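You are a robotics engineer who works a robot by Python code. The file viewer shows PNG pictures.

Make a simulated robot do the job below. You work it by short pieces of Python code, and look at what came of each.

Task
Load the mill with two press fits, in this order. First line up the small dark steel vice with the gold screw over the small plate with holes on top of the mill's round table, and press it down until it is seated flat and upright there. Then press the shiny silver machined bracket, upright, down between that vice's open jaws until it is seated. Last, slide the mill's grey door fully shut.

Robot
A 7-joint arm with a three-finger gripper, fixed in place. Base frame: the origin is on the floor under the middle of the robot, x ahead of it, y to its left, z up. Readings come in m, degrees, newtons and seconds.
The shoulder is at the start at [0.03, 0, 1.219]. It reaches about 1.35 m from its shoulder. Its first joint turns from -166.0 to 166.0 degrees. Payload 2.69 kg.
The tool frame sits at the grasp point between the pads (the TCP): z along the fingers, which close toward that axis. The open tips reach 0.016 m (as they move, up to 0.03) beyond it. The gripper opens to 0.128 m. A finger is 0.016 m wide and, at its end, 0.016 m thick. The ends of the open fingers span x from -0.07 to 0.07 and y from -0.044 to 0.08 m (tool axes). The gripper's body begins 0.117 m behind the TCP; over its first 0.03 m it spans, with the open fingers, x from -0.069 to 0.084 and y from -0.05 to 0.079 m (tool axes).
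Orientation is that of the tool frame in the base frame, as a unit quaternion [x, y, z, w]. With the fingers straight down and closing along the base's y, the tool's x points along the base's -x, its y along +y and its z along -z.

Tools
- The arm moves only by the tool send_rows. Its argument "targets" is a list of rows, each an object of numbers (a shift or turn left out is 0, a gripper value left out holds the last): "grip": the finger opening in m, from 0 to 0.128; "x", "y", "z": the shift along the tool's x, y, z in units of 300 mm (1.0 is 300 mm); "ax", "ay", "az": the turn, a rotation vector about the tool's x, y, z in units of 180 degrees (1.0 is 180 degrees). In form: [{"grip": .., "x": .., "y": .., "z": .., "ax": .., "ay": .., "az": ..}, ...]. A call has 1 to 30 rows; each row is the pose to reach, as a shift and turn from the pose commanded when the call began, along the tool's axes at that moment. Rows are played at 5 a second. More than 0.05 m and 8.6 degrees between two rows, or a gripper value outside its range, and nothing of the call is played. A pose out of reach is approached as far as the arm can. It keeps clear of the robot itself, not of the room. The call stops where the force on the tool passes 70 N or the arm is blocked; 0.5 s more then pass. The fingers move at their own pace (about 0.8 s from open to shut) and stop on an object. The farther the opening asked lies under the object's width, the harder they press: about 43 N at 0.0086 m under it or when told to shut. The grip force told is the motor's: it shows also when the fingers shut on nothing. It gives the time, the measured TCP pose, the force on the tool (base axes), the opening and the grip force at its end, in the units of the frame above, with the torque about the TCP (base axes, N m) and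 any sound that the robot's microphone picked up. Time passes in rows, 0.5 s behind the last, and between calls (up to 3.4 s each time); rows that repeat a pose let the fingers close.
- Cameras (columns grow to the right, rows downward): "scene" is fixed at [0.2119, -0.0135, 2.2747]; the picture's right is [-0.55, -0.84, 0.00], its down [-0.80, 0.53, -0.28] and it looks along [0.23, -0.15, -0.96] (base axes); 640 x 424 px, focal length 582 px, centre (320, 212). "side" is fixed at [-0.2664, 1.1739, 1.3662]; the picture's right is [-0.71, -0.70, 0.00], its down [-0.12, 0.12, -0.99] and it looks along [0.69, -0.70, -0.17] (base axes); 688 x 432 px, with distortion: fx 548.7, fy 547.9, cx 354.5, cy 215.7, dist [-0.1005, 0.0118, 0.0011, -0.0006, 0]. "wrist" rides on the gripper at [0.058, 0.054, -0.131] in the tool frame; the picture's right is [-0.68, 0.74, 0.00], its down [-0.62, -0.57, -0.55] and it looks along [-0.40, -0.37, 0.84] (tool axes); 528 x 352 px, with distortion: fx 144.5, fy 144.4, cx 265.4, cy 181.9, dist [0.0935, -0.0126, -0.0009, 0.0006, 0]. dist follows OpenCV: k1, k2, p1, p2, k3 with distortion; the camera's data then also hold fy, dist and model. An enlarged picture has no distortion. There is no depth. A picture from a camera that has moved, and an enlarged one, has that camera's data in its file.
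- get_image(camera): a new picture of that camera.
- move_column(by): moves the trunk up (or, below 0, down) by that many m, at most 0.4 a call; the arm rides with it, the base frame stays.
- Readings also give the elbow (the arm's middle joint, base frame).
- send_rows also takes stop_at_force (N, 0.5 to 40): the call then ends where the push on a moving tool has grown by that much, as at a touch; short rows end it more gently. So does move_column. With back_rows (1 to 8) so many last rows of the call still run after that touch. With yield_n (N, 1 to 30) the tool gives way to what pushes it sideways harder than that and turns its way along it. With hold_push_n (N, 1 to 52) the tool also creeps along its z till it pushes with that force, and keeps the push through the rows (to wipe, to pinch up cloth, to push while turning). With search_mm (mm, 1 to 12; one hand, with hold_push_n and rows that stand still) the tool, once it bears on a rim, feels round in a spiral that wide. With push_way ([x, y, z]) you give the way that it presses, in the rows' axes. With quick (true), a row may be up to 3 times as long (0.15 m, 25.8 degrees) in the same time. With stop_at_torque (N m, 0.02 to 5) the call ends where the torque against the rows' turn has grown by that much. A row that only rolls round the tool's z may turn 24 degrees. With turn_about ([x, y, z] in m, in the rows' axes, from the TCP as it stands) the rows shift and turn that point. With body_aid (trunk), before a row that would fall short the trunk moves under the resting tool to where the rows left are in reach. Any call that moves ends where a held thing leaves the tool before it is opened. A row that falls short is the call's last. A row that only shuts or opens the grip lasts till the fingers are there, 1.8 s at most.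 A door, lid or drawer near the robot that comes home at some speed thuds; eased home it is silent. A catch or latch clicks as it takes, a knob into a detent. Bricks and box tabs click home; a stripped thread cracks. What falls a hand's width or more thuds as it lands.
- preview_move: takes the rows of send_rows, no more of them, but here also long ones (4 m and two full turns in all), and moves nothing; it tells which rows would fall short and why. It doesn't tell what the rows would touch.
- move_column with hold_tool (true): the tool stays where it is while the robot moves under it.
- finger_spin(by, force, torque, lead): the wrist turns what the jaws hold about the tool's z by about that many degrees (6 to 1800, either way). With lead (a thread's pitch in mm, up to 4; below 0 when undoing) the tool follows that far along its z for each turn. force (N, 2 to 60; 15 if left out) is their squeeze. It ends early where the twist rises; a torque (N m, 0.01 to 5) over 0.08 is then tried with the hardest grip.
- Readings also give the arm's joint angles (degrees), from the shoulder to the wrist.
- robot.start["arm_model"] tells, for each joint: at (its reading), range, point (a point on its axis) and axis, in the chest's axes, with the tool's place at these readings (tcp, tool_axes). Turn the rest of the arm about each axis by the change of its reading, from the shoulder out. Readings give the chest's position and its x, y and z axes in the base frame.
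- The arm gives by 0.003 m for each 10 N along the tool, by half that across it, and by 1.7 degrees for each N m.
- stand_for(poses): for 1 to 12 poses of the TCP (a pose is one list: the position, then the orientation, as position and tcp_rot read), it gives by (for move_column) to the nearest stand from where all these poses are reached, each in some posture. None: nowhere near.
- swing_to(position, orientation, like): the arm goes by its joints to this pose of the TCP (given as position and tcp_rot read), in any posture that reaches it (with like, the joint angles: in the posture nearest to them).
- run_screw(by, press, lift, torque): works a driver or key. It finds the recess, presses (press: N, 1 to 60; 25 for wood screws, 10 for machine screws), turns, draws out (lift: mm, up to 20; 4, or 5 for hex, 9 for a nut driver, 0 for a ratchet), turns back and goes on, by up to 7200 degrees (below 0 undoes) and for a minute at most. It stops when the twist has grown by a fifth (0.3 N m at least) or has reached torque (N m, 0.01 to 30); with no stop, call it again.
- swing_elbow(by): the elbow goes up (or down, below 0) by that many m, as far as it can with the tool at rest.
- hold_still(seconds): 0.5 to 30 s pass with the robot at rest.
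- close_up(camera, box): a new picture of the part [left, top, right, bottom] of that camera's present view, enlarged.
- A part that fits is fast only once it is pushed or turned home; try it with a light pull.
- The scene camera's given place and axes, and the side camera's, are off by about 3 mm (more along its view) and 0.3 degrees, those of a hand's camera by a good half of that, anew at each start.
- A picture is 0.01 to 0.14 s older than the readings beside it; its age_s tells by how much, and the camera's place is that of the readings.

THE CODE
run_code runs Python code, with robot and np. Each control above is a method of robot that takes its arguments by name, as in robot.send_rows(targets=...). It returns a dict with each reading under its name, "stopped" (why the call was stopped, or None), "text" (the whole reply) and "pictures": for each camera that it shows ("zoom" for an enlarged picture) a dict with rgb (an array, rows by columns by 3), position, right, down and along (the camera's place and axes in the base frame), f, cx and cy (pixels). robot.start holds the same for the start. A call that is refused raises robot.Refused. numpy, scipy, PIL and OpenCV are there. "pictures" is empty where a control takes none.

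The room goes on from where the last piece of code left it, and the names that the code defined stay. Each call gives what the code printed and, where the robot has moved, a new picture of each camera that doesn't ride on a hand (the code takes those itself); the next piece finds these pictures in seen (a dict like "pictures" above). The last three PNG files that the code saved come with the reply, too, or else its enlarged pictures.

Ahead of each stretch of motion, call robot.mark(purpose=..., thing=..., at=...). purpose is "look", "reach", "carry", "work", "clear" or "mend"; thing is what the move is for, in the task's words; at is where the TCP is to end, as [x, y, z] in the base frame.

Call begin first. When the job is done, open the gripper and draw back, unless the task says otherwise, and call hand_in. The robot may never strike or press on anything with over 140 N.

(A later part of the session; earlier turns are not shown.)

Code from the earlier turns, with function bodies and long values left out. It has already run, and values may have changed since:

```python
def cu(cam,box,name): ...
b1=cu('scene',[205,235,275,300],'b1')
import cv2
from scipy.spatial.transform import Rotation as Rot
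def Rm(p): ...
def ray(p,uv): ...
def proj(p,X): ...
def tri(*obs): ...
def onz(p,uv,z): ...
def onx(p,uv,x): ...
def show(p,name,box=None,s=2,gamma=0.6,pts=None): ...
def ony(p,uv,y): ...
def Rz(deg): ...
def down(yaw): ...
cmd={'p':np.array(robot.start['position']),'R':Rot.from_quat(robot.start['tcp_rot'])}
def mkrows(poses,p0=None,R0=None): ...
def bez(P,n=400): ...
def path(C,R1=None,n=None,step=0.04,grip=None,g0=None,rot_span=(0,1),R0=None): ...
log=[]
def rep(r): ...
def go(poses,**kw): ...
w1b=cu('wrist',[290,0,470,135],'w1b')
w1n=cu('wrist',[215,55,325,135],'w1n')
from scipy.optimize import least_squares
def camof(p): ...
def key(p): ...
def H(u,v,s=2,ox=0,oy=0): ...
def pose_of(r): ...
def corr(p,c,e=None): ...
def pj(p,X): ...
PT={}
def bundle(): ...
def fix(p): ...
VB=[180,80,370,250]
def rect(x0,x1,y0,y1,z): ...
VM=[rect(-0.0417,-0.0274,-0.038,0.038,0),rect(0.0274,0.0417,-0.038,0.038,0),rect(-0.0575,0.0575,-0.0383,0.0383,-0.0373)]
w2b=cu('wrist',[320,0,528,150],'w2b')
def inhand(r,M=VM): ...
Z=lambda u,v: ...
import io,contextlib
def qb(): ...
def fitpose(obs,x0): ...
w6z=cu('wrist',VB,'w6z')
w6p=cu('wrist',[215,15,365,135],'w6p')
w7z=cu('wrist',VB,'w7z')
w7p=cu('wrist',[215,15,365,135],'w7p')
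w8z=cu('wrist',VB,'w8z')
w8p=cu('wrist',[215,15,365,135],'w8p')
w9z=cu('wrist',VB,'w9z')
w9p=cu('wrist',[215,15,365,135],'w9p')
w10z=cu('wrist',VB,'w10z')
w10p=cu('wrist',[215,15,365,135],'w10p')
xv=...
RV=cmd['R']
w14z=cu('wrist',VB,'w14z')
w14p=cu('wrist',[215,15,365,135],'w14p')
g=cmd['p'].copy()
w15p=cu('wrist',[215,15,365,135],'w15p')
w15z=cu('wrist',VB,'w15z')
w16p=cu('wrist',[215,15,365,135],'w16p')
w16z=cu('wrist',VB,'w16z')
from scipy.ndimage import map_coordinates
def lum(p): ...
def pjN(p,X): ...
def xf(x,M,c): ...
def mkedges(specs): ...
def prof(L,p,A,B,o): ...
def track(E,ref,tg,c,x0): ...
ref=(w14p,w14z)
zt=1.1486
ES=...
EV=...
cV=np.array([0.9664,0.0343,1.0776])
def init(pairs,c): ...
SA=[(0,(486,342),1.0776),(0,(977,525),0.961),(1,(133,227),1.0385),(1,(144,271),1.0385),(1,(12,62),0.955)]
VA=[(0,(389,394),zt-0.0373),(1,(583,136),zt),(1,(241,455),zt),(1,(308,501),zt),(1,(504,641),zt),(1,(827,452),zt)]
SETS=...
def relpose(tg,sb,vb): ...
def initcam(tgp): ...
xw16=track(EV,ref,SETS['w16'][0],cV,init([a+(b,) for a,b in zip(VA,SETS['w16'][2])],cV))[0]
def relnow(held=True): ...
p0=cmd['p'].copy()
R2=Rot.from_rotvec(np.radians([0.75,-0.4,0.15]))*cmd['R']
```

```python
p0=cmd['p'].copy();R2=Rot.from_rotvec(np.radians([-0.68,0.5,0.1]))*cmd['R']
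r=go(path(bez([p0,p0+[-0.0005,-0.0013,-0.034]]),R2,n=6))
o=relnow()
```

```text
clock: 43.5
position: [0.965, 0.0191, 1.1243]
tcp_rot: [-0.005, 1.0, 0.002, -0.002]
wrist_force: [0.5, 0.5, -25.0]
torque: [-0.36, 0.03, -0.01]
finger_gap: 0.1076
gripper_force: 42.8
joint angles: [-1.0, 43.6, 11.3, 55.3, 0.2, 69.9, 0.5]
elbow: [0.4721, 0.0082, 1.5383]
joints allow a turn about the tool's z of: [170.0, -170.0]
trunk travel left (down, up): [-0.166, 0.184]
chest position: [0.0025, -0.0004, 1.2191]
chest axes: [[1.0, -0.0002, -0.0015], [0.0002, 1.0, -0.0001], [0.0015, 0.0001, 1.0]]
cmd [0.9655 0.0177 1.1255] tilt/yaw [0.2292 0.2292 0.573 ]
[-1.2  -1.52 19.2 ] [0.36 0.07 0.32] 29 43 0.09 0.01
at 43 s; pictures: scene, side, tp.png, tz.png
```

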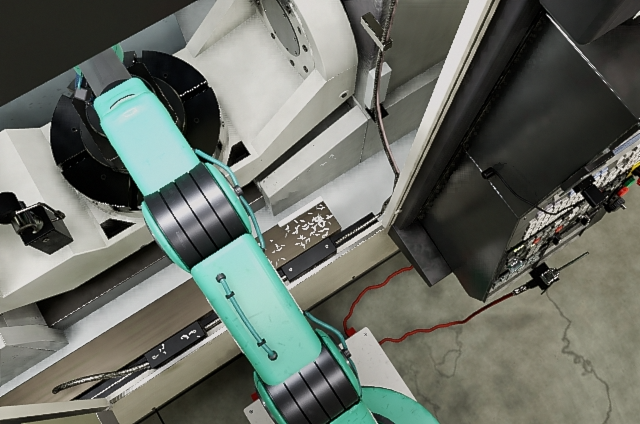

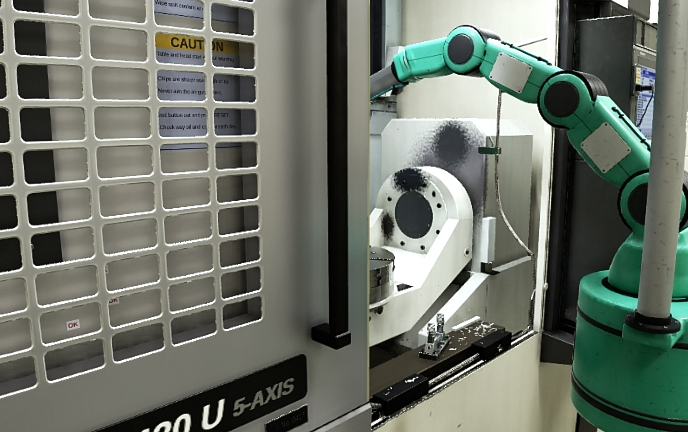

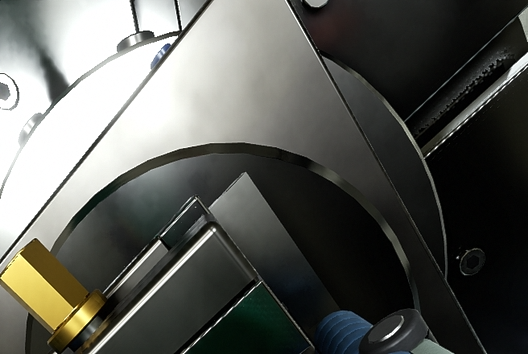

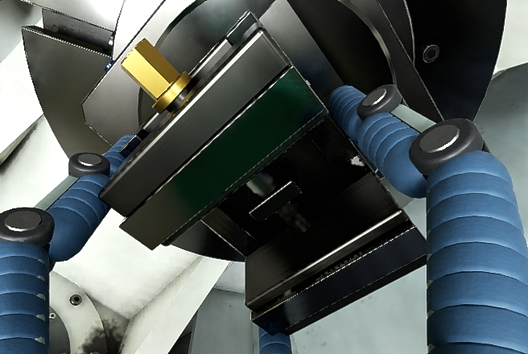

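```python
p0=cmd['p'].copy();R2=Rot.from_rotvec(np.radians([-0.3,-0.05,-0.25]))*cmd['R'];d=np.array([0.0004,0.0009,0])
robot.mark(purpose='work',thing='small dark steel vice',at=[0.9655,0.0195,1.105])
r=go([(p0+d+[0,0,-z],R2) for z in (0.002,0.005,0.009,0.013,0.017,0.020,0.022)],stop_at_force=20)
o=relnow()
```

```text
clock: 45.1
position: [0.9651, 0.0198, 1.1064]
tcp_rot: [-0.002, 1.0, -0.002, -0.001]
wrist_force: [-1.5, 0.2, -18.3]
torque: [0.08, -0.43, 0.06]
finger_gap: 0.1076
gripper_force: 42.5
joint angles: [-1.3, 44.0, 12.1, 55.7, -0.2, 68.4, 1.2]
elbow: [0.4735, 0.0083, 1.5345]
joints allow a turn about the tool's z of: [170.0, -170.0]
trunk travel left (down, up): [-0.166, 0.184]
chest position: [0.002, -0.0004, 1.2191]
chest axes: [[1.0, -0.0002, -0.001], [0.0002, 1.0, -0.0001], [0.001, 0.0001, 1.0]]
cmd [0.9659 0.0186 1.1035] tilt/yaw [-0.2292  0.1146  0.2292]
[-1.11 -0.2   0.06] [-0.03 -0.04 -0.06] 30 43 0.01 0.01
at 45 s; pictures: scene, side, tp.png, tz.png
```

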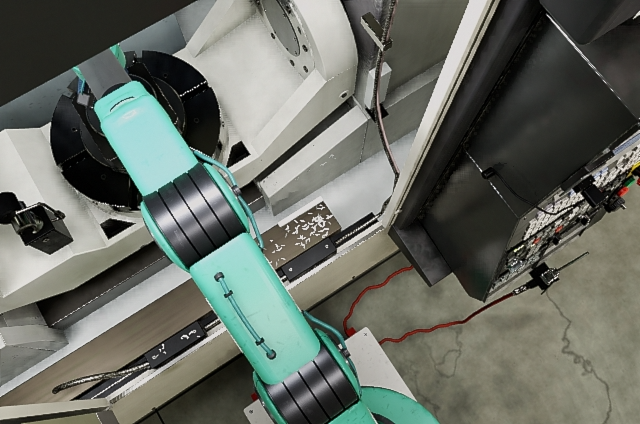

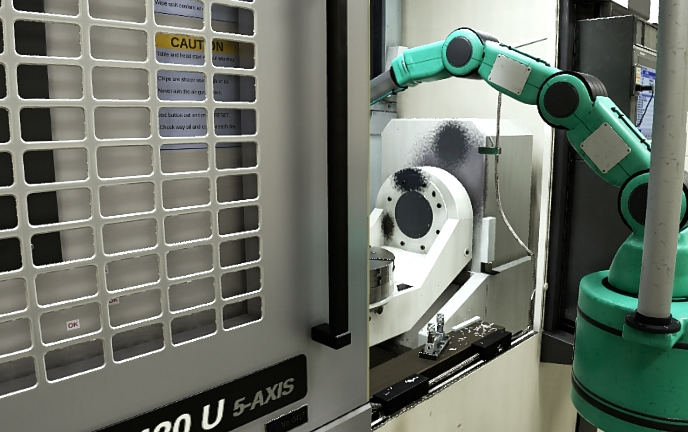

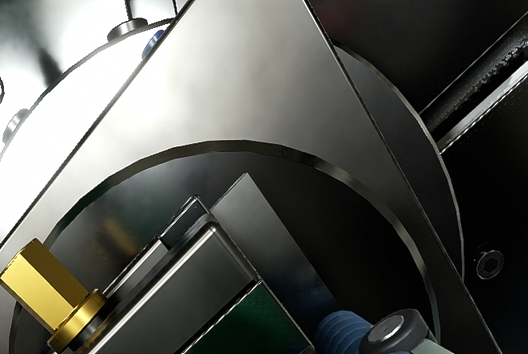

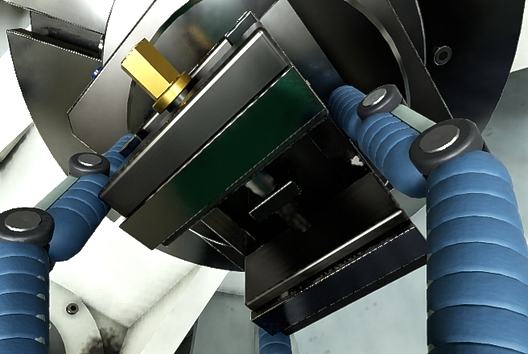

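```python
p0=cmd['p'].copy();RV=cmd['R']
e=np.array([0.9664,0.046,1.1821]);ptop=e.copy()
robot.mark(purpose='work',thing='small dark steel vice',at=[0.9664,0.046,1.178])
P=[(p0,RV,0.124)]
for dz in (0.010,0.034,0.062): P.append((p0+[0,0,dz],RV,0.124))
P+=[(p0+[0,0.002,0.083],RV,0.115),(np.array([e[0],0.030,1.192]),RV,0.085),(np.array([e[0],0.040,1.192]),RV,0.064),(np.array([e[0],0.045,1.188]),RV,0.064),(e,RV,0.064)]
P+=[(e+[-max(z-0.003,0)*0.08,0,-z],RV,0.064) for z in (0.003,0.007,0.014,0.021,0.028,0.034,0.038,0.039,0.039,0.039)]
r=go(P)
w17z=cu('wrist',[190,60,370,220],'w17z');show(fix(w17z),'w17z',gamma=0.5,pts=[Rot.from_rotvec(xv[3:]).apply(m)+xv[:3] for m in VM])
b3=cu('side',[405,305,465,365],'b3');show(b3,'b3',gamma=0.7,s=3,box=[180,40,520,420])
```

```text
clock: 50.2
position: [0.9633, 0.0474, 1.178]
tcp_rot: [-0.002, 1.0, -0.018, 0.003]
wrist_force: [-1.4, 3.0, 55.1]
mean force: [-0.65, 3.34, 54.39]
torque: [-1.07, 0.55, 0.12]
finger_gap: 0.0658
gripper_force: 7.6
joint angles: [-3.5, 43.2, 9.5, 53.1, -2.2, 74.2, 3.9]
elbow: [0.4643, 0.026, 1.5515]
joints allow a turn about the tool's z of: [170.0, -170.0]
trunk travel left (down, up): [-0.166, 0.184]
chest position: [-0.0028, -0.0, 1.2188]
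chest axes: [[1.0, -0.0002, 0.0024], [0.0002, 1.0, -0.0001], [-0.0024, 0.0001, 1.0]]
cmd [0.9635 0.046  1.1431] tilt/yaw [-2.0624 -0.3437  0.2292]
w17z (354, 528, 3) {'position': array([0.9052, 0.1046, 1.3055]), 'right': array([ 0.6742,  0.7382, -0.0247]), 'down': array([ 0.6148, -0.5423,  0.5727]), 'along': array([ 0.4093, -0.4012, -0.8194]), 'f': 334.0, 'cx': 233.3, 'cy': 266.5, 'age_s': 0.026}
b3 (433, 688, 3) {'position': array([-0.2664,  1.1739,  1.3662]), 'right': array([-0.7135, -0.7006,  0.    ]), 'down': array([-0.1162,  0.1183, -0.9862]), 'along': array([ 0.6909, -0.7036, -0.1658]), 'f': 3864.9, 'cx': -228.3, 'cy': -631.9, 'age_s': 0.047}
at 50 s; pictures: scene, side, w17z.png, b3.png
```

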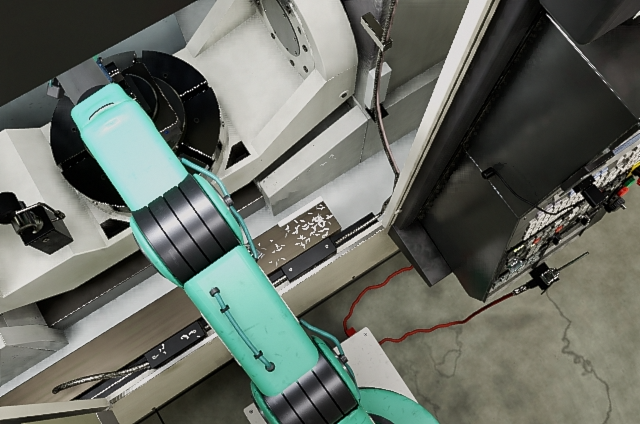

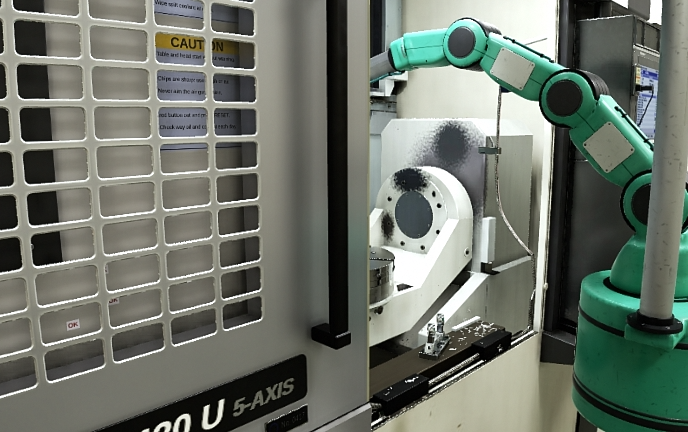

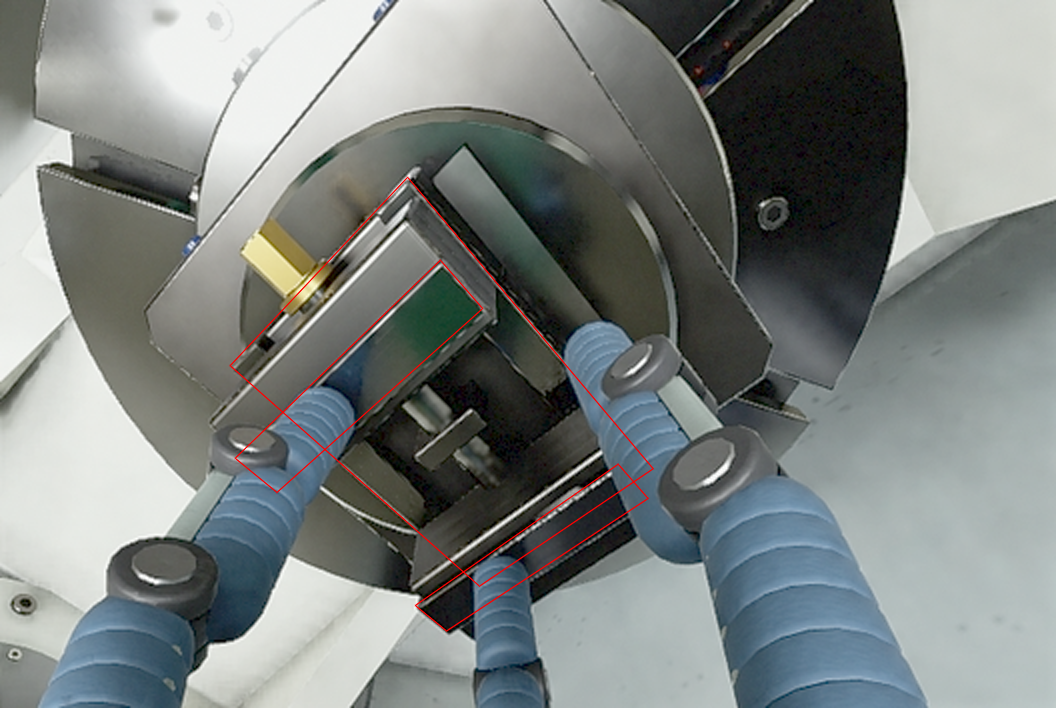

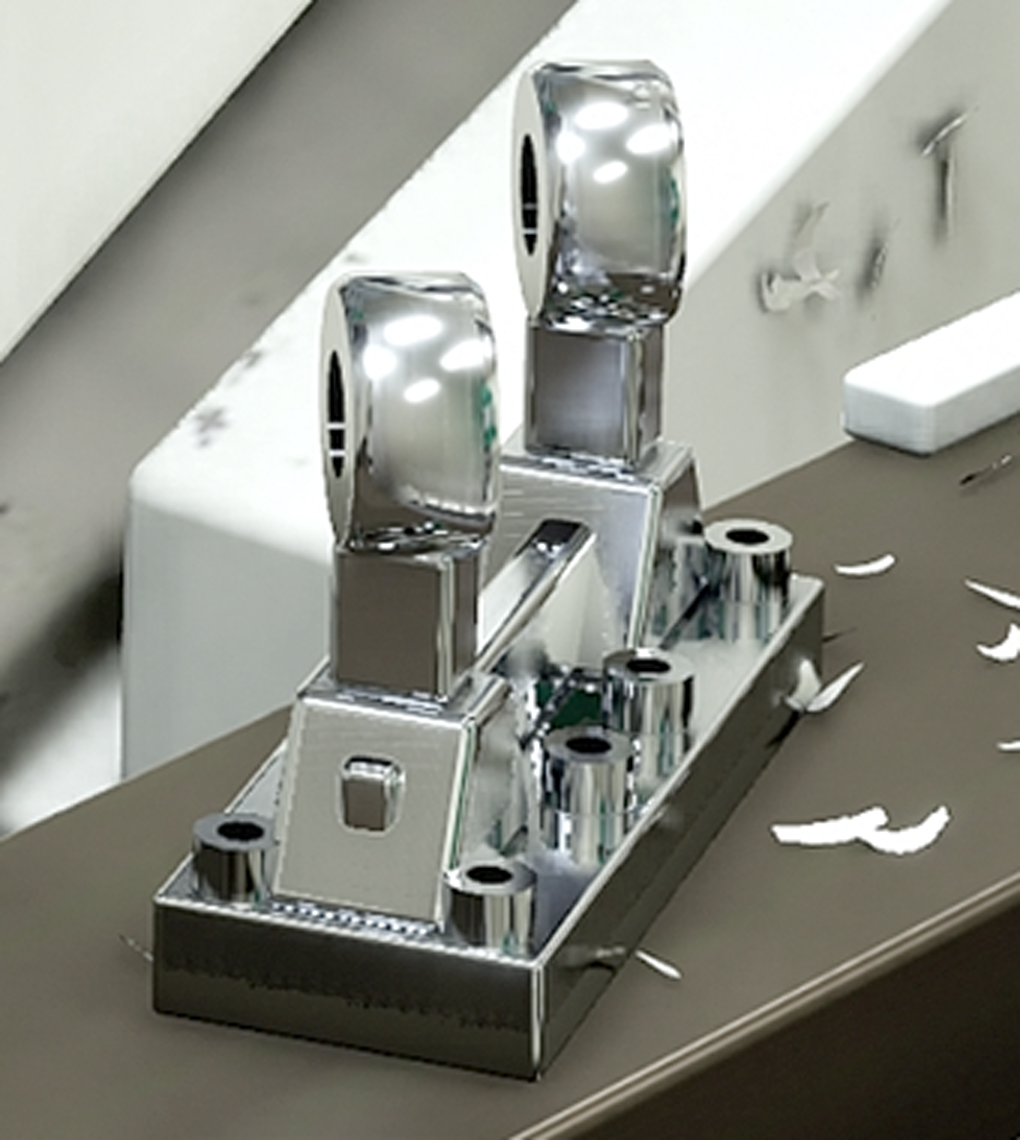

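```python
B3=lambda u,v:H(u,v,3,180,40)
def T(*o): return tri(*[(fix(p),uv) for p,uv in o])
cs=[T((b1,(256,383)),(b3,B3(538,965))),T((b1,(161,307)),(b3,B3(154,900))),T((b1,(466,118)),(b3,B3(823,580)),(w1n,H(875,467)))]
print(cs)
c4=onz(fix(b1),(373,46),cs[0][0][2]);print(c4)
bc=(cs[0][0]+cs[1][0]+cs[2][0]+c4)/4
d=PT['bo1']-PT['bo4'];by=np.degrees(np.arctan2(-d[0],d[1]));print(bc,by,np.mean([PT[n] for n in('bo2','bo3','bo6','bo7')],0))
z0=ony(fix(b3),B3(537,1079),cs[0][0][1])[2];print('z0',z0)
bc[2]=z0
L=lambda X:Rz(-by).apply(X-bc)
print('corners',[L(c[0]) for c in cs],L(c4))
print('boss',[L(PT[n]) for n in('bo1','bo2','bo3','bo4','bo6','bo7')])
def onloc(p,uv,ax,val):
    o,d=ray(fix(p),uv);o=L(o);d=Rz(-by).apply(d);return o+d*(val-o[ax])/d[ax]
for n,o in [('ped2 top inner near',((b3,B3(660,487)),(w2b,H(425,392)))),('ped2 top outer near',((b3,B3(693,447)),(w2b,H(341,485)))),('rib end near',((b3,B3(590,527)),(w2b,H(455,395)))),('ped1 top inner near',((b3,B3(505,678)),(w1b,H(580,48))))]:
    X,e=T(*o);print(n,L(X),e)
print('ped2 bottom inner',onloc(w2b,H(388,316),2,0.016),'ped1 bottom inner',onloc(w1b,H(468,155),2,0.016))
print('ped1 bottom outer',onloc(b3,B3(443,922),2,0.016),onloc(b3,B3(272,895),2,0.016))
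print('rib',[onloc(w1b,H(*uv),2,0.038) for uv in[(566,112),(592,126)]],[onloc(w2b,H(*uv),2,0.038) for uv in[(770,0),(825,8),(448,390),(478,407)]])
print('ring2 hole',L(T((w2b,H(567,510)),(w1b,H(371,506)))[0]))
print('ring2 top',onloc(b3,B3(595,62),1,-0.042),'ring1',onloc(b3,B3(408,273),1,0.042),onloc(b3,B3(336,415),1,0.042),onloc(b3,B3(527,195),1,-0.042))
```

```text
[(array([0.5208, 0.0612, 0.7663]), [0.3, 0.3]), (array([0.5677, 0.0773, 0.7656]), [0.3, 0.3]), (array([ 0.5663, -0.0651,  0.7665]), [0.1, 0.0, 0.1])]
[ 0.6124 -0.0491  0.7663]
[0.5668 0.0061 0.7662] 19.602561443288522 [0.5659 0.0081 0.7744]
z0 0.7514186712980195
corners [array([-0.0249,  0.0673,  0.0149]), array([0.0248, 0.0668, 0.0142]), array([-0.0244, -0.0669,  0.0151])] [ 0.0245 -0.0673  0.0149]
boss [array([-0.016 ,  0.0596,  0.0223]), array([-0.0161,  0.0162,  0.0225]), array([-0.0159, -0.0118,  0.0229]), array([-0.016 , -0.0598,  0.0228]), array([0.0153, 0.0158, 0.0239]), array([ 0.0162, -0.0115,  0.0226])]
ped2 top inner near [-0.0107 -0.0324  0.0389] [0.7, 0.7]
ped2 top outer near [-0.0114 -0.0472  0.0388] [0.2, 0.2]
rib end near [-0.0025 -0.0289  0.0332] [0.6, 0.6]
ped1 top inner near [-0.011   0.0384  0.039 ] [0.3, 0.3]
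ped2 bottom inner [-0.0103 -0.021   0.016 ] ped1 bottom inner [-0.0109  0.0262  0.016 ]
ped1 bottom outer [-0.0109  0.0623  0.016 ] [0.0109 0.0633 0.016 ]
rib [array([-0.0055,  0.0314,  0.038 ]), array([0.0008, 0.0322, 0.038 ])] [array([-0.0063,  0.0153,  0.038 ]), array([0.0005, 0.0178, 0.038 ]), array([-0.0065, -0.0303,  0.038 ]), array([-0.0004, -0.0298,  0.038 ])]
ring2 hole [-0.0092 -0.0438  0.0769]
ring2 top [ 0.0015 -0.042   0.0917] ring1 [0.0013 0.042  0.0916] [0.0103 0.042  0.0715] [ 0.0103 -0.042   0.0721]
at 50 s; pictures: none, as the robot has not moved
```

```python
print('far jaw inner',[onz(fix(w14z),H(*uv),1.1436) for uv in[(493,608),(800,418)]],'far strip inner',[onz(fix(w14z),H(*uv),1.1486) for uv in[(504,641),(827,452)]],'near jaw inner',[onz(fix(w14z),H(*uv),1.1436) for uv in[(335,493),(655,235)]],'near strip inner',[onz(fix(w14z),H(*uv),1.1486) for uv in[(308,501),(650,221)]])
gb=bc+Rz(by).apply([0.0109,0,0.035]);print(gb)
robot.mark(purpose='clear',thing='small dark steel vice',at=[0.9664,0.046,1.19])
r=go([(ptop+[-max(z-0.003,0)*0.08,0,-z],RV,0.064) for z in (0.030,0.012,-0.006,-0.012)])
o=None
w18z=cu('wrist',[190,60,370,220],'w18z')
robot.mark(purpose='reach',thing='shiny silver machined bracket',at=gb.tolist())
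e=gb+[0,0,0.02];p0=cmd['p'].copy()
P=path(bez([p0,[0.62,0.02,1.23],[e[0],e[1],1.08],e]),down(by-30),step=0.047,grip=0.094,g0=0.064,rot_span=(0.15,0.7));print(len(P))
r=go(P)
def bmodel(c,R):
    M=[rect(-0.0247,0.0247,-0.067,0.067,0.015)]+[np.array([[sx*0.016,y,0.023]]) for sx in(-1,1) for y in(0.0597,0.016,-0.0117,-0.0597)]
    return [R.apply(m)+c for m in M]
BB=[200,65,360,215]
w19=cu('wrist',BB,'w19');show(fix(w19),'w19',gamma=0.7,pts=bmodel(bc,Rz(by)))
b4=cu('side',[405,305,465,365],'b4');show(b4,'b4',gamma=0.7,s=2,box=[100,0,600,433])
```

```text
far jaw inner [array([ 0.9904, -0.0022,  1.1436]), array([0.9899, 0.0727, 1.1436])] far strip inner [array([ 0.9957, -0.0037,  1.1486]), array([0.9953, 0.0729, 1.1486])] near jaw inner [array([ 0.945 , -0.0024,  1.1436]), array([0.9451, 0.0723, 1.1436])] near strip inner [array([ 0.9408, -0.0035,  1.1486]), array([0.941 , 0.073 , 1.1486])]
[0.5771 0.0097 0.7864]
clock: 52.2
position: [0.9657, 0.0469, 1.1932]
tcp_rot: [-0.002, 1.0, -0.003, -0.002]
wrist_force: [-0.1, -0.1, -0.8]
torque: [0.0, 0.01, 0.01]
finger_gap: 0.0643
gripper_force: 0.0
joint angles: [-2.9, 43.2, 8.8, 52.1, -0.4, 76.0, 2.9]
elbow: [0.4612, 0.021, 1.5509]
joints allow a turn about the tool's z of: [170.0, -170.0]
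trunk travel left (down, up): [-0.166, 0.184]
chest position: [0.0005, -0.0003, 1.2203]
chest axes: [[1.0, -0.0002, -0.0001], [0.0002, 1.0, 0.0], [0.0001, 0.0, 1.0]]
cmd [0.9664 0.046  1.1941] tilt/yaw [-0.3438  0.2292  0.2292]
w18z (354, 528, 3) {'position': array([0.9077, 0.0998, 1.3226]), 'right': array([ 0.6767,  0.7363, -0.0068]), 'down': array([ 0.6164, -0.5615,  0.5521]), 'along': array([ 0.4027, -0.3778, -0.8337]), 'f': 334.0, 'cx': 233.3, 'cy': 266.5, 'age_s': 0.021}
22
clock: 56.9
position: [0.5768, 0.0079, 0.8048]
tcp_rot: [0.091, 0.996, -0.003, -0.002]
wrist_force: [-0.1, -0.3, -0.6]
torque: [-0.01, 0.02, -0.03]
finger_gap: 0.094
gripper_force: 0.0
joint angles: [-1.1, 20.1, 43.5, 100.1, -1.0, 16.6, 12.3]
elbow: [0.3905, 0.0084, 1.5594]
joints allow a turn about the tool's z of: [160.0, -180.0]
trunk travel left (down, up): [-0.166, 0.184]
chest position: [0.0006, -0.0003, 1.2203]
chest axes: [[1.0, -0.0002, -0.0002], [0.0002, 1.0, 0.0], [0.0002, 0.0, 1.0]]
cmd [0.5771 0.0097 0.8064] tilt/yaw [ -0.3442   0.2295 -10.4407]
w19 (354, 528, 3) {'position': array([0.5292, 0.0725, 0.9346]), 'right': array([ 0.7975,  0.6033, -0.0042]), 'down': array([ 0.5061, -0.6652,  0.549 ]), 'along': array([ 0.3285, -0.44  , -0.8357]), 'f': 355.5, 'cx': 230.8, 'cy': 273.1, 'age_s': 0.046}
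b4 (433, 688, 3) {'position': array([-0.2664,  1.1739,  1.3662]), 'right': array([-0.7135, -0.7006,  0.    ]), 'down': array([-0.1162,  0.1183, -0.9862]), 'along': array([ 0.6909, -0.7036, -0.1658]), 'f': 3864.9, 'cx': -228.3, 'cy': -631.9, 'age_s': 0.033}
at 57 s; pictures: scene, side, w18z.png, w19.png, b4.png
```

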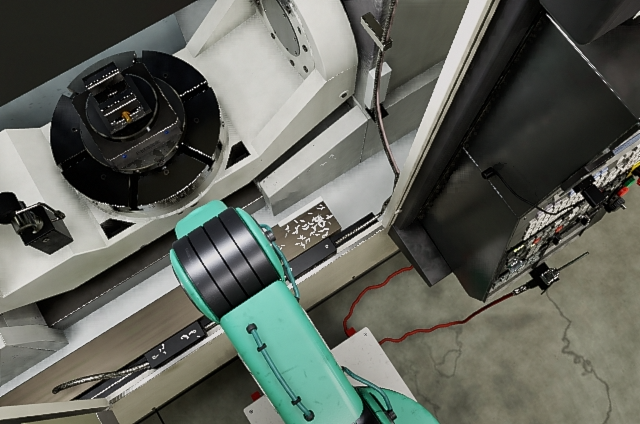

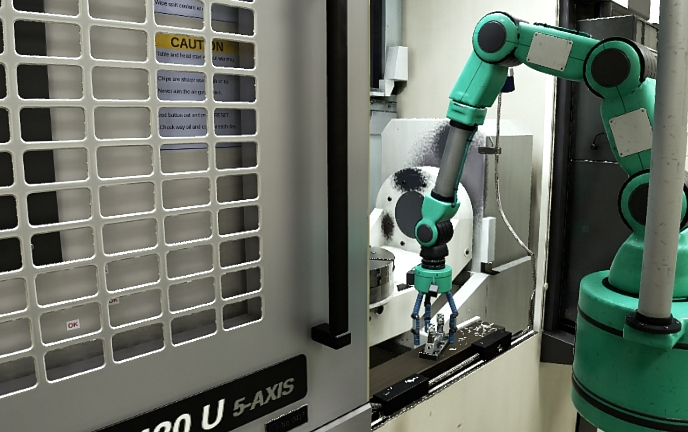

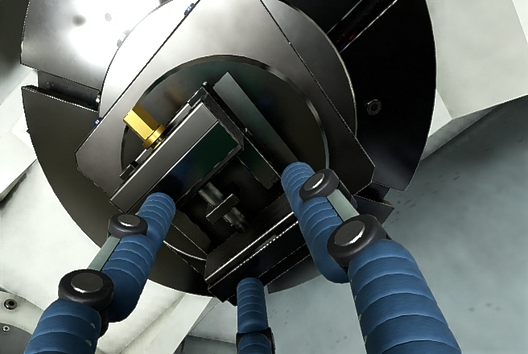

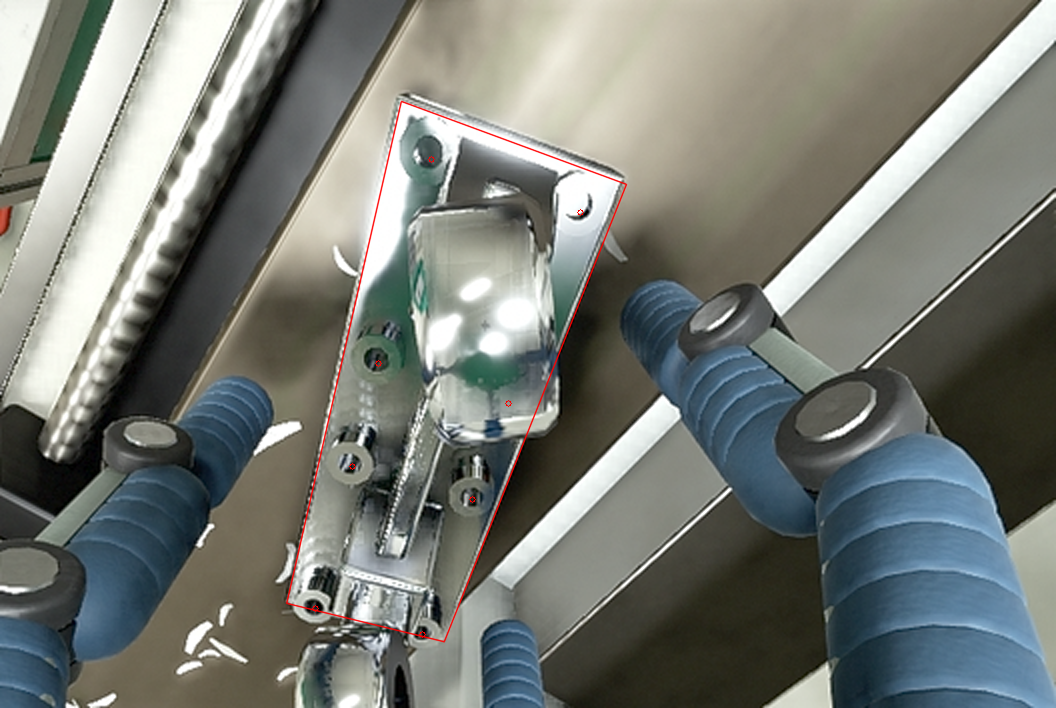

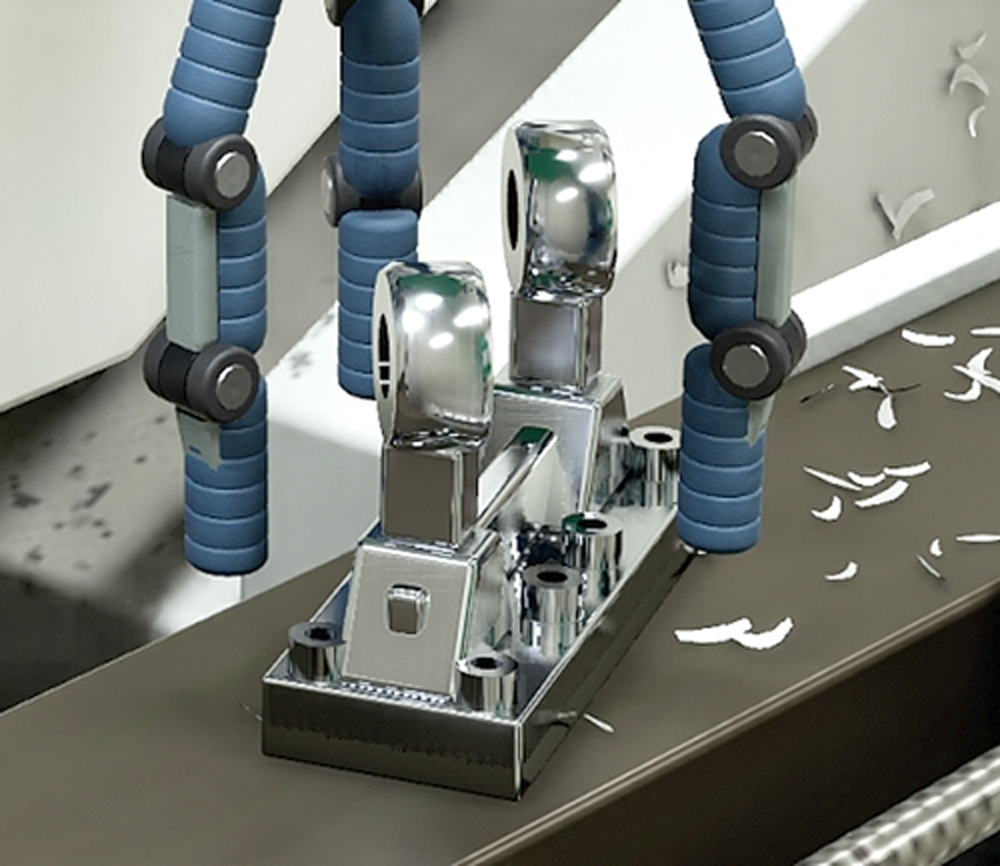

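```python
p,R=pose_of(log[-1])
for a,uv in((-30,(718,553)),(90,(226,576))):
    X=p+R.apply([0.055*np.cos(np.radians(a)),0.055*np.sin(np.radians(a)),0.026]);l=L(X)
    print(l,onloc(b4,H(*uv,2,100),1,l[1]+0.006))
BP={'b1':[-0.016,0.0597,0.023],'b2':[-0.016,0.016,0.023],'b3':[-0.016,-0.0117,0.023],'b4':[-0.016,-0.0597,0.023],'b5':[0.016,0.0597,0.023],'b7':[0.016,-0.0117,0.023],'b8':[0.016,-0.0597,0.023]}
xb=fitpose([(w19,BP[k],H(*uv)) for k,uv in dict(b1=(427,151),b2=(377,358),b3=(350,464),b4=(315,605),b5=(578,205),b7=(471,496),b8=(423,631)).items()],np.r_[bc,0,0,np.radians(by)])
print(Rz(-by).apply(p-xb[:3]))
p2=cu('scene',[75,55,165,140],'p2');show(fix(p2),'p2',gamma=0.45,s=2,box=[80,0,580,424])
```

```text
[-0.0451 -0.0017  0.0277] [-0.045   0.0043  0.0276]
[0.0374 0.0459 0.027 ] [0.0375 0.0519 0.0269]
fit [0.566  0.0072 0.7522] [ 0.5373 -0.0295 20.0251] rms 0.39
[ 0.0104 -0.003   0.0526]
p2 (424, 640, 3) {'position': array([ 0.2119, -0.0135,  2.2747]), 'right': array([-0.5486, -0.8361,  0.    ]), 'down': array([-0.8034,  0.5272, -0.2768]), 'along': array([ 0.2314, -0.1519, -0.9609]), 'f': 2905.5, 'cx': 1317.6, 'cy': 783.2, 'age_s': 0.047}
at 57 s; pictures: p2.png
```

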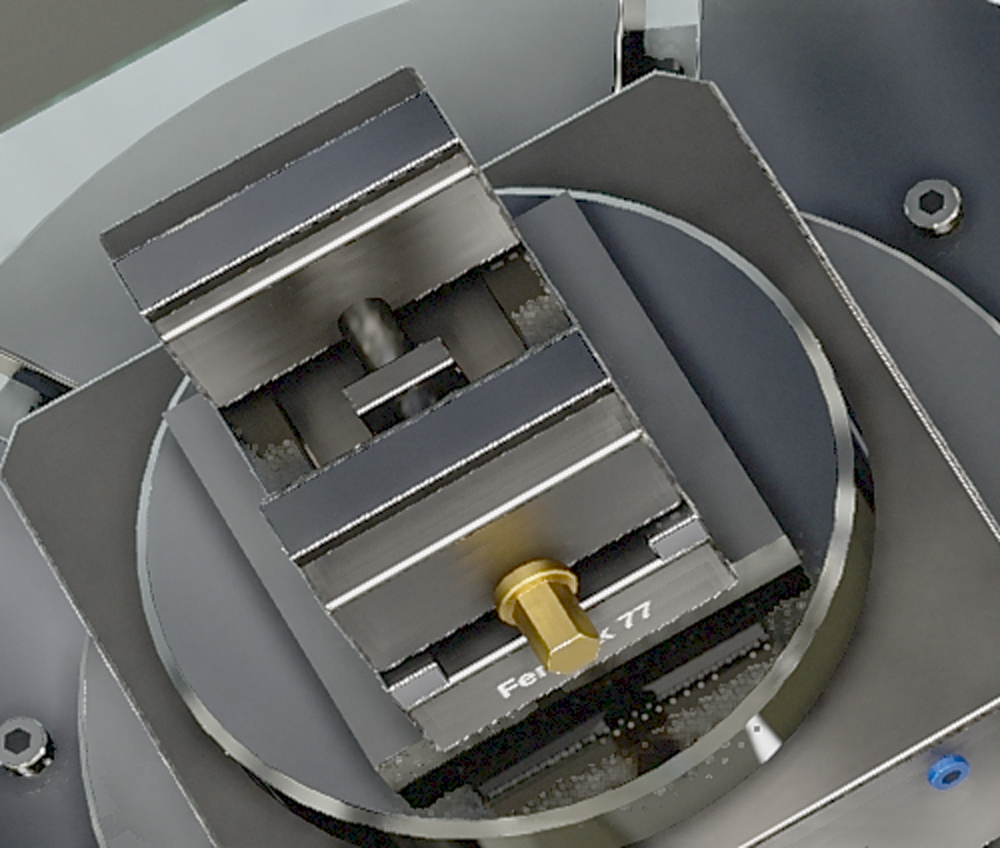

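```python
p0=cmd['p'].copy();e=p0+Rz(by).apply([0.0005,0.0025,-0.0174]);RB_=Rot.from_rotvec(np.radians([0.2,-0.15,0.25]))*cmd['R']
P=path(bez([p0,e+[0,0,0.008],e]),RB_,n=3,grip=0.084,g0=0.094)+[(e,RB_,0.055)]
r=go(P)
w20=cu('wrist',BB,'w20');show(fix(w20),'w20',gamma=0.8)
b5=cu('side',[405,305,465,365],'b5');show(b5,'b5',gamma=0.7,s=2,box=[100,0,600,433])
```

```text
clock: 58.6
position: [0.5755, 0.0112, 0.7877]
tcp_rot: [0.09, 0.996, 0.001, 0.0]
wrist_force: [-1.1, 0.2, 1.0]
torque: [0.03, -0.06, 0.06]
finger_gap: 0.0709
gripper_force: 42.8
joint angles: [-1.1, 21.5, 44.2, 99.3, 0.5, 15.0, 11.0]
elbow: [0.4035, 0.0054, 1.5515]
joints allow a turn about the tool's z of: [160.0, -180.0]
trunk travel left (down, up): [-0.166, 0.184]
chest position: [0.0005, -0.0003, 1.2203]
chest axes: [[1.0, -0.0002, -0.0001], [0.0002, 1.0, 0.0], [0.0001, 0.0, 1.0]]
cmd [0.5767 0.0123 0.789 ] tilt/yaw [  0.1147   0.     -10.3266]
w20 (354, 528, 3) {'position': array([0.5279, 0.0744, 0.9161]), 'right': array([0.7986, 0.6018, 0.0033]), 'down': array([ 0.5022, -0.6695,  0.5474]), 'along': array([ 0.3317, -0.4355, -0.8368]), 'f': 355.5, 'cx': 230.8, 'cy': 273.1, 'age_s': 0.05}
b5 (433, 688, 3) {'position': array([-0.2664,  1.1739,  1.3662]), 'right': array([-0.7135, -0.7006,  0.    ]), 'down': array([-0.1162,  0.1183, -0.9862]), 'along': array([ 0.6909, -0.7036, -0.1658]), 'f': 3864.9, 'cx': -228.3, 'cy': -631.9, 'age_s': 0.037}
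at 59 s; pictures: scene, side, w20.png, b5.png
```

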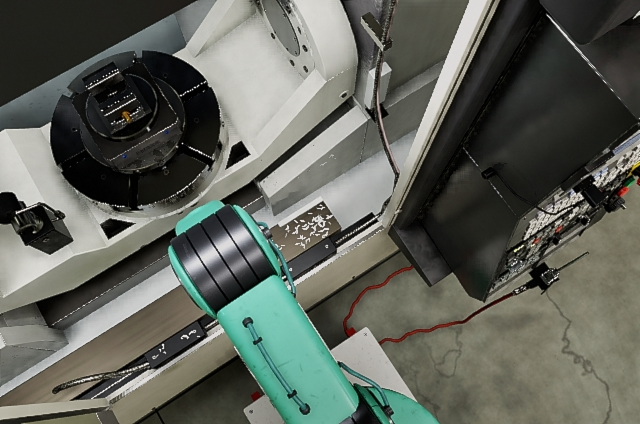

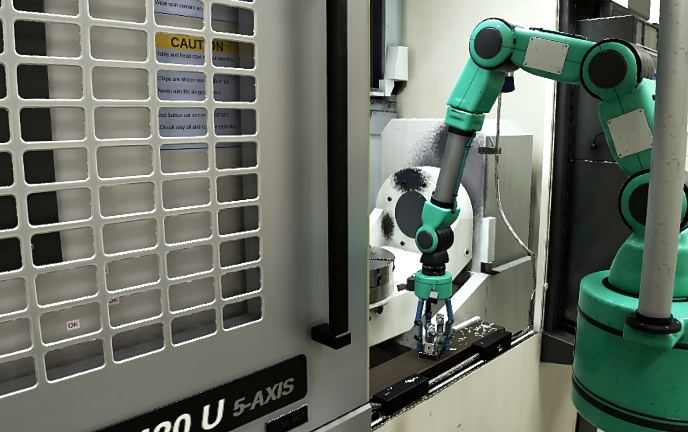

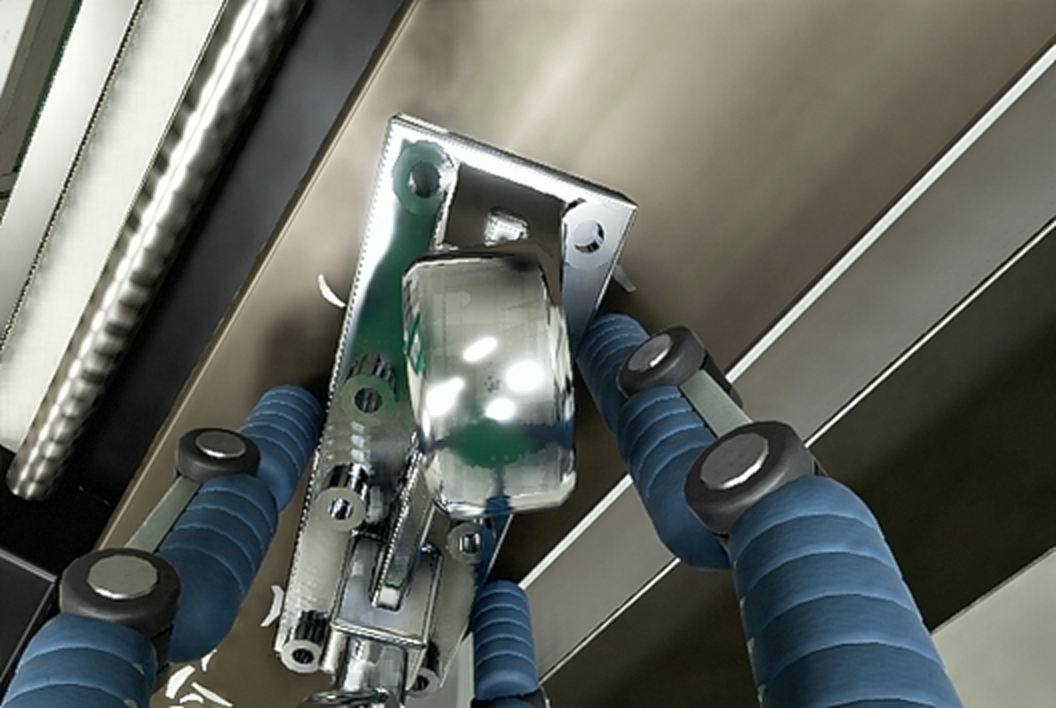

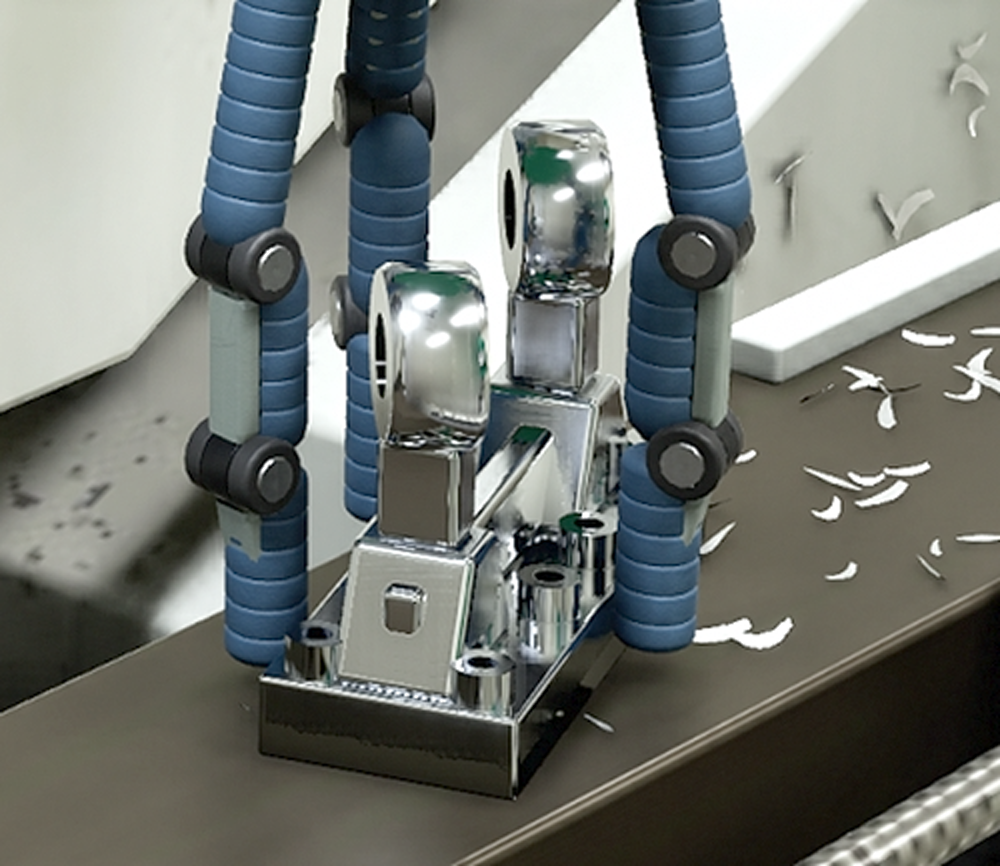

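```python
print(onloc(b5,H(655,651,2,100),1,0.007))
robot.mark(purpose='carry',thing='shiny silver machined bracket',at=[0.977,0.034,1.18])
p0=cmd['p'].copy()
r=go(path(bez([p0,p0+[0,0,0.03]]),n=4))
w21=cu('wrist',BB,'w21');show(fix(w21),'w21',gamma=0.8)
b6=cu('side',[405,295,465,355],'b6');show(b6,'b6',gamma=0.7,s=2,box=[100,0,600,433])
```

```text
[-0.0339  0.007   0.0069]
clock: 59.8
position: [0.5756, 0.0115, 0.8196]
tcp_rot: [0.09, 0.996, 0.002, 0.001]
wrist_force: [0.1, -0.7, -3.9]
torque: [0.01, -0.06, -0.02]
finger_gap: 0.07
gripper_force: 42.5
joint angles: [-1.1, 18.5, 43.1, 101.1, 0.6, 17.2, 11.0]
elbow: [0.3803, 0.0056, 1.5695]
joints allow a turn about the tool's z of: [160.0, -180.0]
trunk travel left (down, up): [-0.166, 0.184]
chest position: [0.0005, -0.0003, 1.2203]
chest axes: [[1.0, -0.0002, -0.0001], [0.0002, 1.0, 0.0], [0.0001, 0.0, 1.0]]
cmd [0.5767 0.0123 0.819 ] tilt/yaw [  0.2295  -0.1147 -10.3266]
w21 (354, 528, 3) {'position': array([0.528 , 0.0748, 0.9494]), 'right': array([0.7985, 0.602 , 0.0031]), 'down': array([ 0.5029, -0.6699,  0.5462]), 'along': array([ 0.3309, -0.4346, -0.8376]), 'f': 355.5, 'cx': 230.8, 'cy': 273.1, 'age_s': 0.02}
b6 (433, 688, 3) {'position': array([-0.2664,  1.1739,  1.3662]), 'right': array([-0.7135, -0.7006,  0.    ]), 'down': array([-0.1162,  0.1183, -0.9862]), 'along': array([ 0.6909, -0.7036, -0.1658]), 'f': 3881.6, 'cx': -230.5, 'cy': -563.6, 'age_s': 0.04}
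at 60 s; pictures: scene, side, w21.png, b6.png
```

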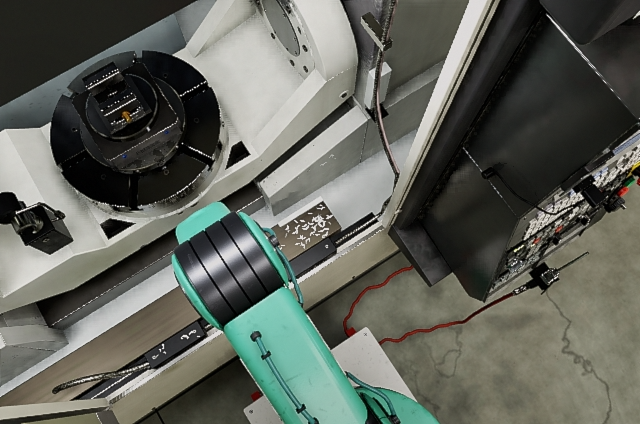

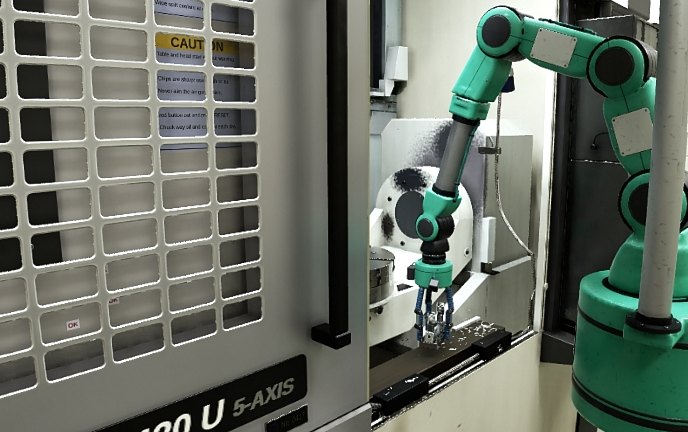

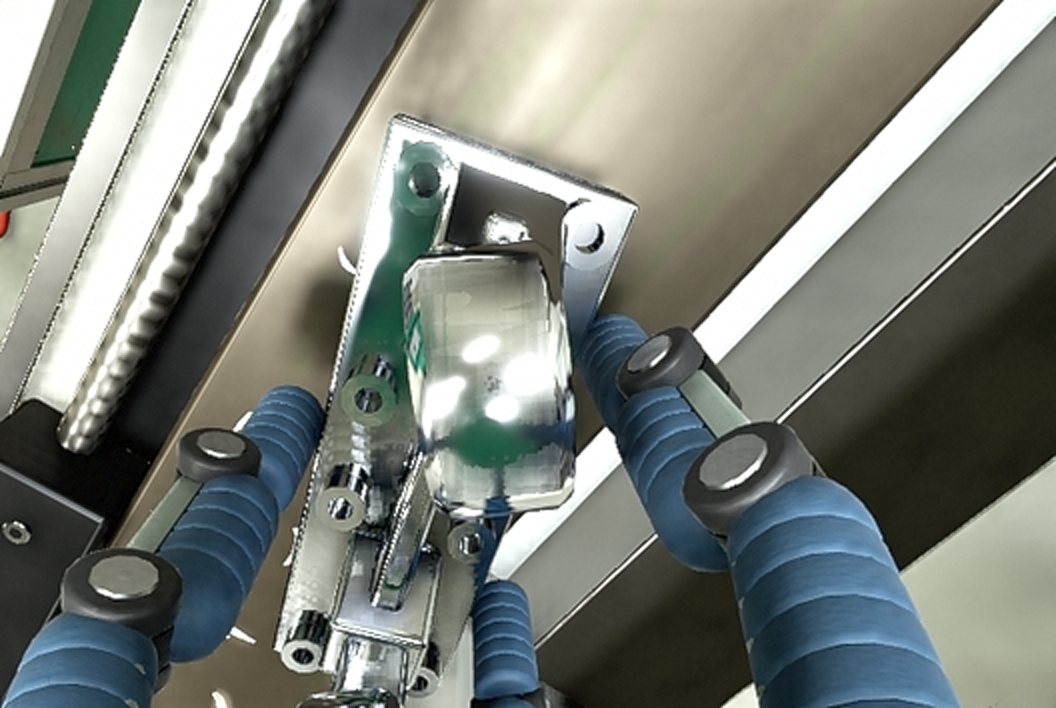

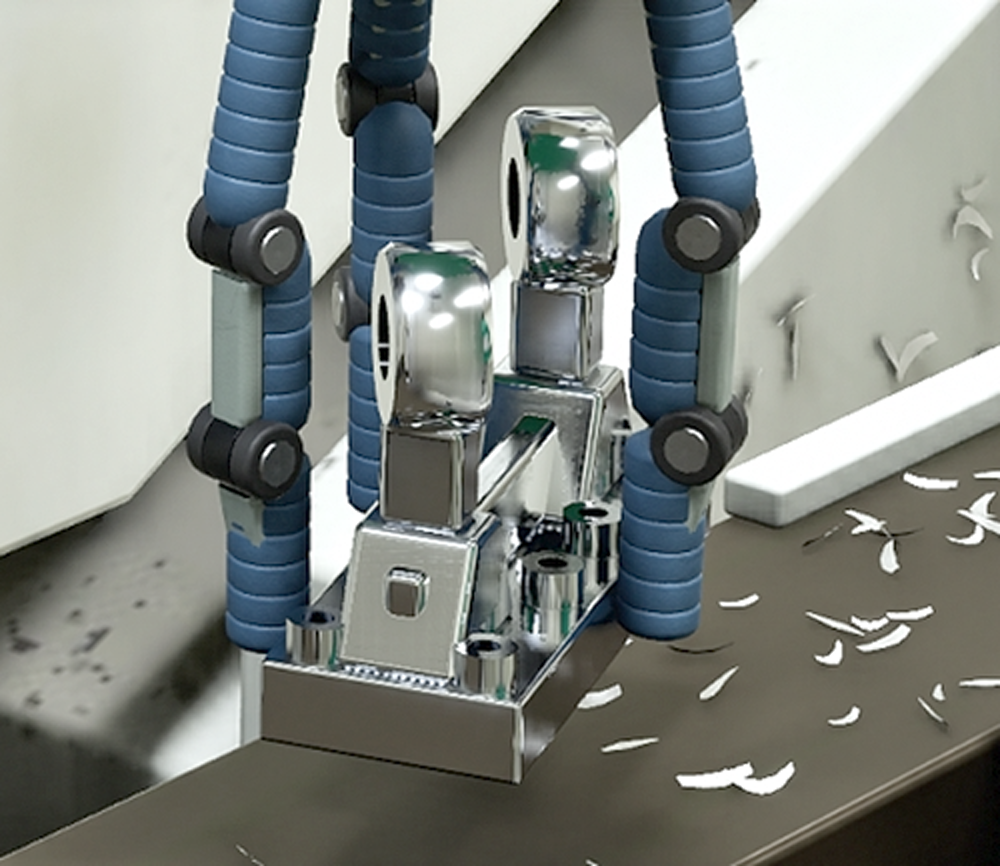

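```python
p0=cmd['p'].copy();e=np.array([0.9775,0.0346,1.198])
P=path(bez([p0,p0+[0,0,0.27],[0.62,0.02,1.235],e]),down(-30),step=0.045);print(len(P))
print([q[0].round(3).tolist() for q in P[-9:]])
r=go(P)
w22=cu('wrist',BB,'w22');show(fix(w22),'w22',gamma=0.55,pts=[Rot.from_rotvec(xv[3:]).apply(m)+xv[:3] for m in VM])
w22b=cu('wrist',[195,85,345,200],'w22b');show(fix(w22b),'w22b',gamma=0.55)
```

```text
23
[[0.79, 0.026, 1.197], [0.828, 0.028, 1.202], [0.864, 0.03, 1.204], [0.896, 0.031, 1.203], [0.924, 0.032, 1.202], [0.946, 0.033, 1.201], [0.963, 0.034, 1.199], [0.974, 0.034, 1.198], [0.978, 0.035, 1.198]]
clock: 64.9
position: [0.9777, 0.0351, 1.1959]
tcp_rot: [0.258, 0.966, -0.004, -0.001]
wrist_force: [-0.2, -0.3, -3.0]
torque: [0.01, -0.04, -0.01]
finger_gap: 0.07
gripper_force: 42.9
joint angles: [-2.2, 44.8, 8.8, 48.8, -0.4, 77.9, 32.2]
elbow: [0.4724, 0.0174, 1.5402]
joints allow a turn about the tool's z of: [140.0, -200.0]
trunk travel left (down, up): [-0.166, 0.184]
chest position: [0.0006, -0.0003, 1.2203]
chest axes: [[1.0, -0.0001, -0.0002], [0.0001, 1.0, 0.0], [0.0002, 0.0, 1.0]]
cmd [0.9775 0.0346 1.198 ] tilt/yaw [ -0.4637   0.1159 -29.907 ]
w22 (354, 528, 3) {'position': array([0.9557, 0.1128, 1.3249]), 'right': array([ 0.9531,  0.3026, -0.0059]), 'down': array([ 0.2552, -0.793 ,  0.5533]), 'along': array([ 0.1628, -0.5288, -0.833 ]), 'f': 355.5, 'cx': 230.8, 'cy': 273.1, 'age_s': 0.048}
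w22b (354, 528, 3) {'position': array([0.9557, 0.1128, 1.3249]), 'right': array([ 0.9531,  0.3026, -0.0059]), 'down': array([ 0.2552, -0.793 ,  0.5533]), 'along': array([ 0.1628, -0.5288, -0.833 ]), 'f': 459.1, 'cx': 250.4, 'cy': 296.5, 'age_s': 0.048}
at 65 s; pictures: scene, side, w22.png, w22b.png
```

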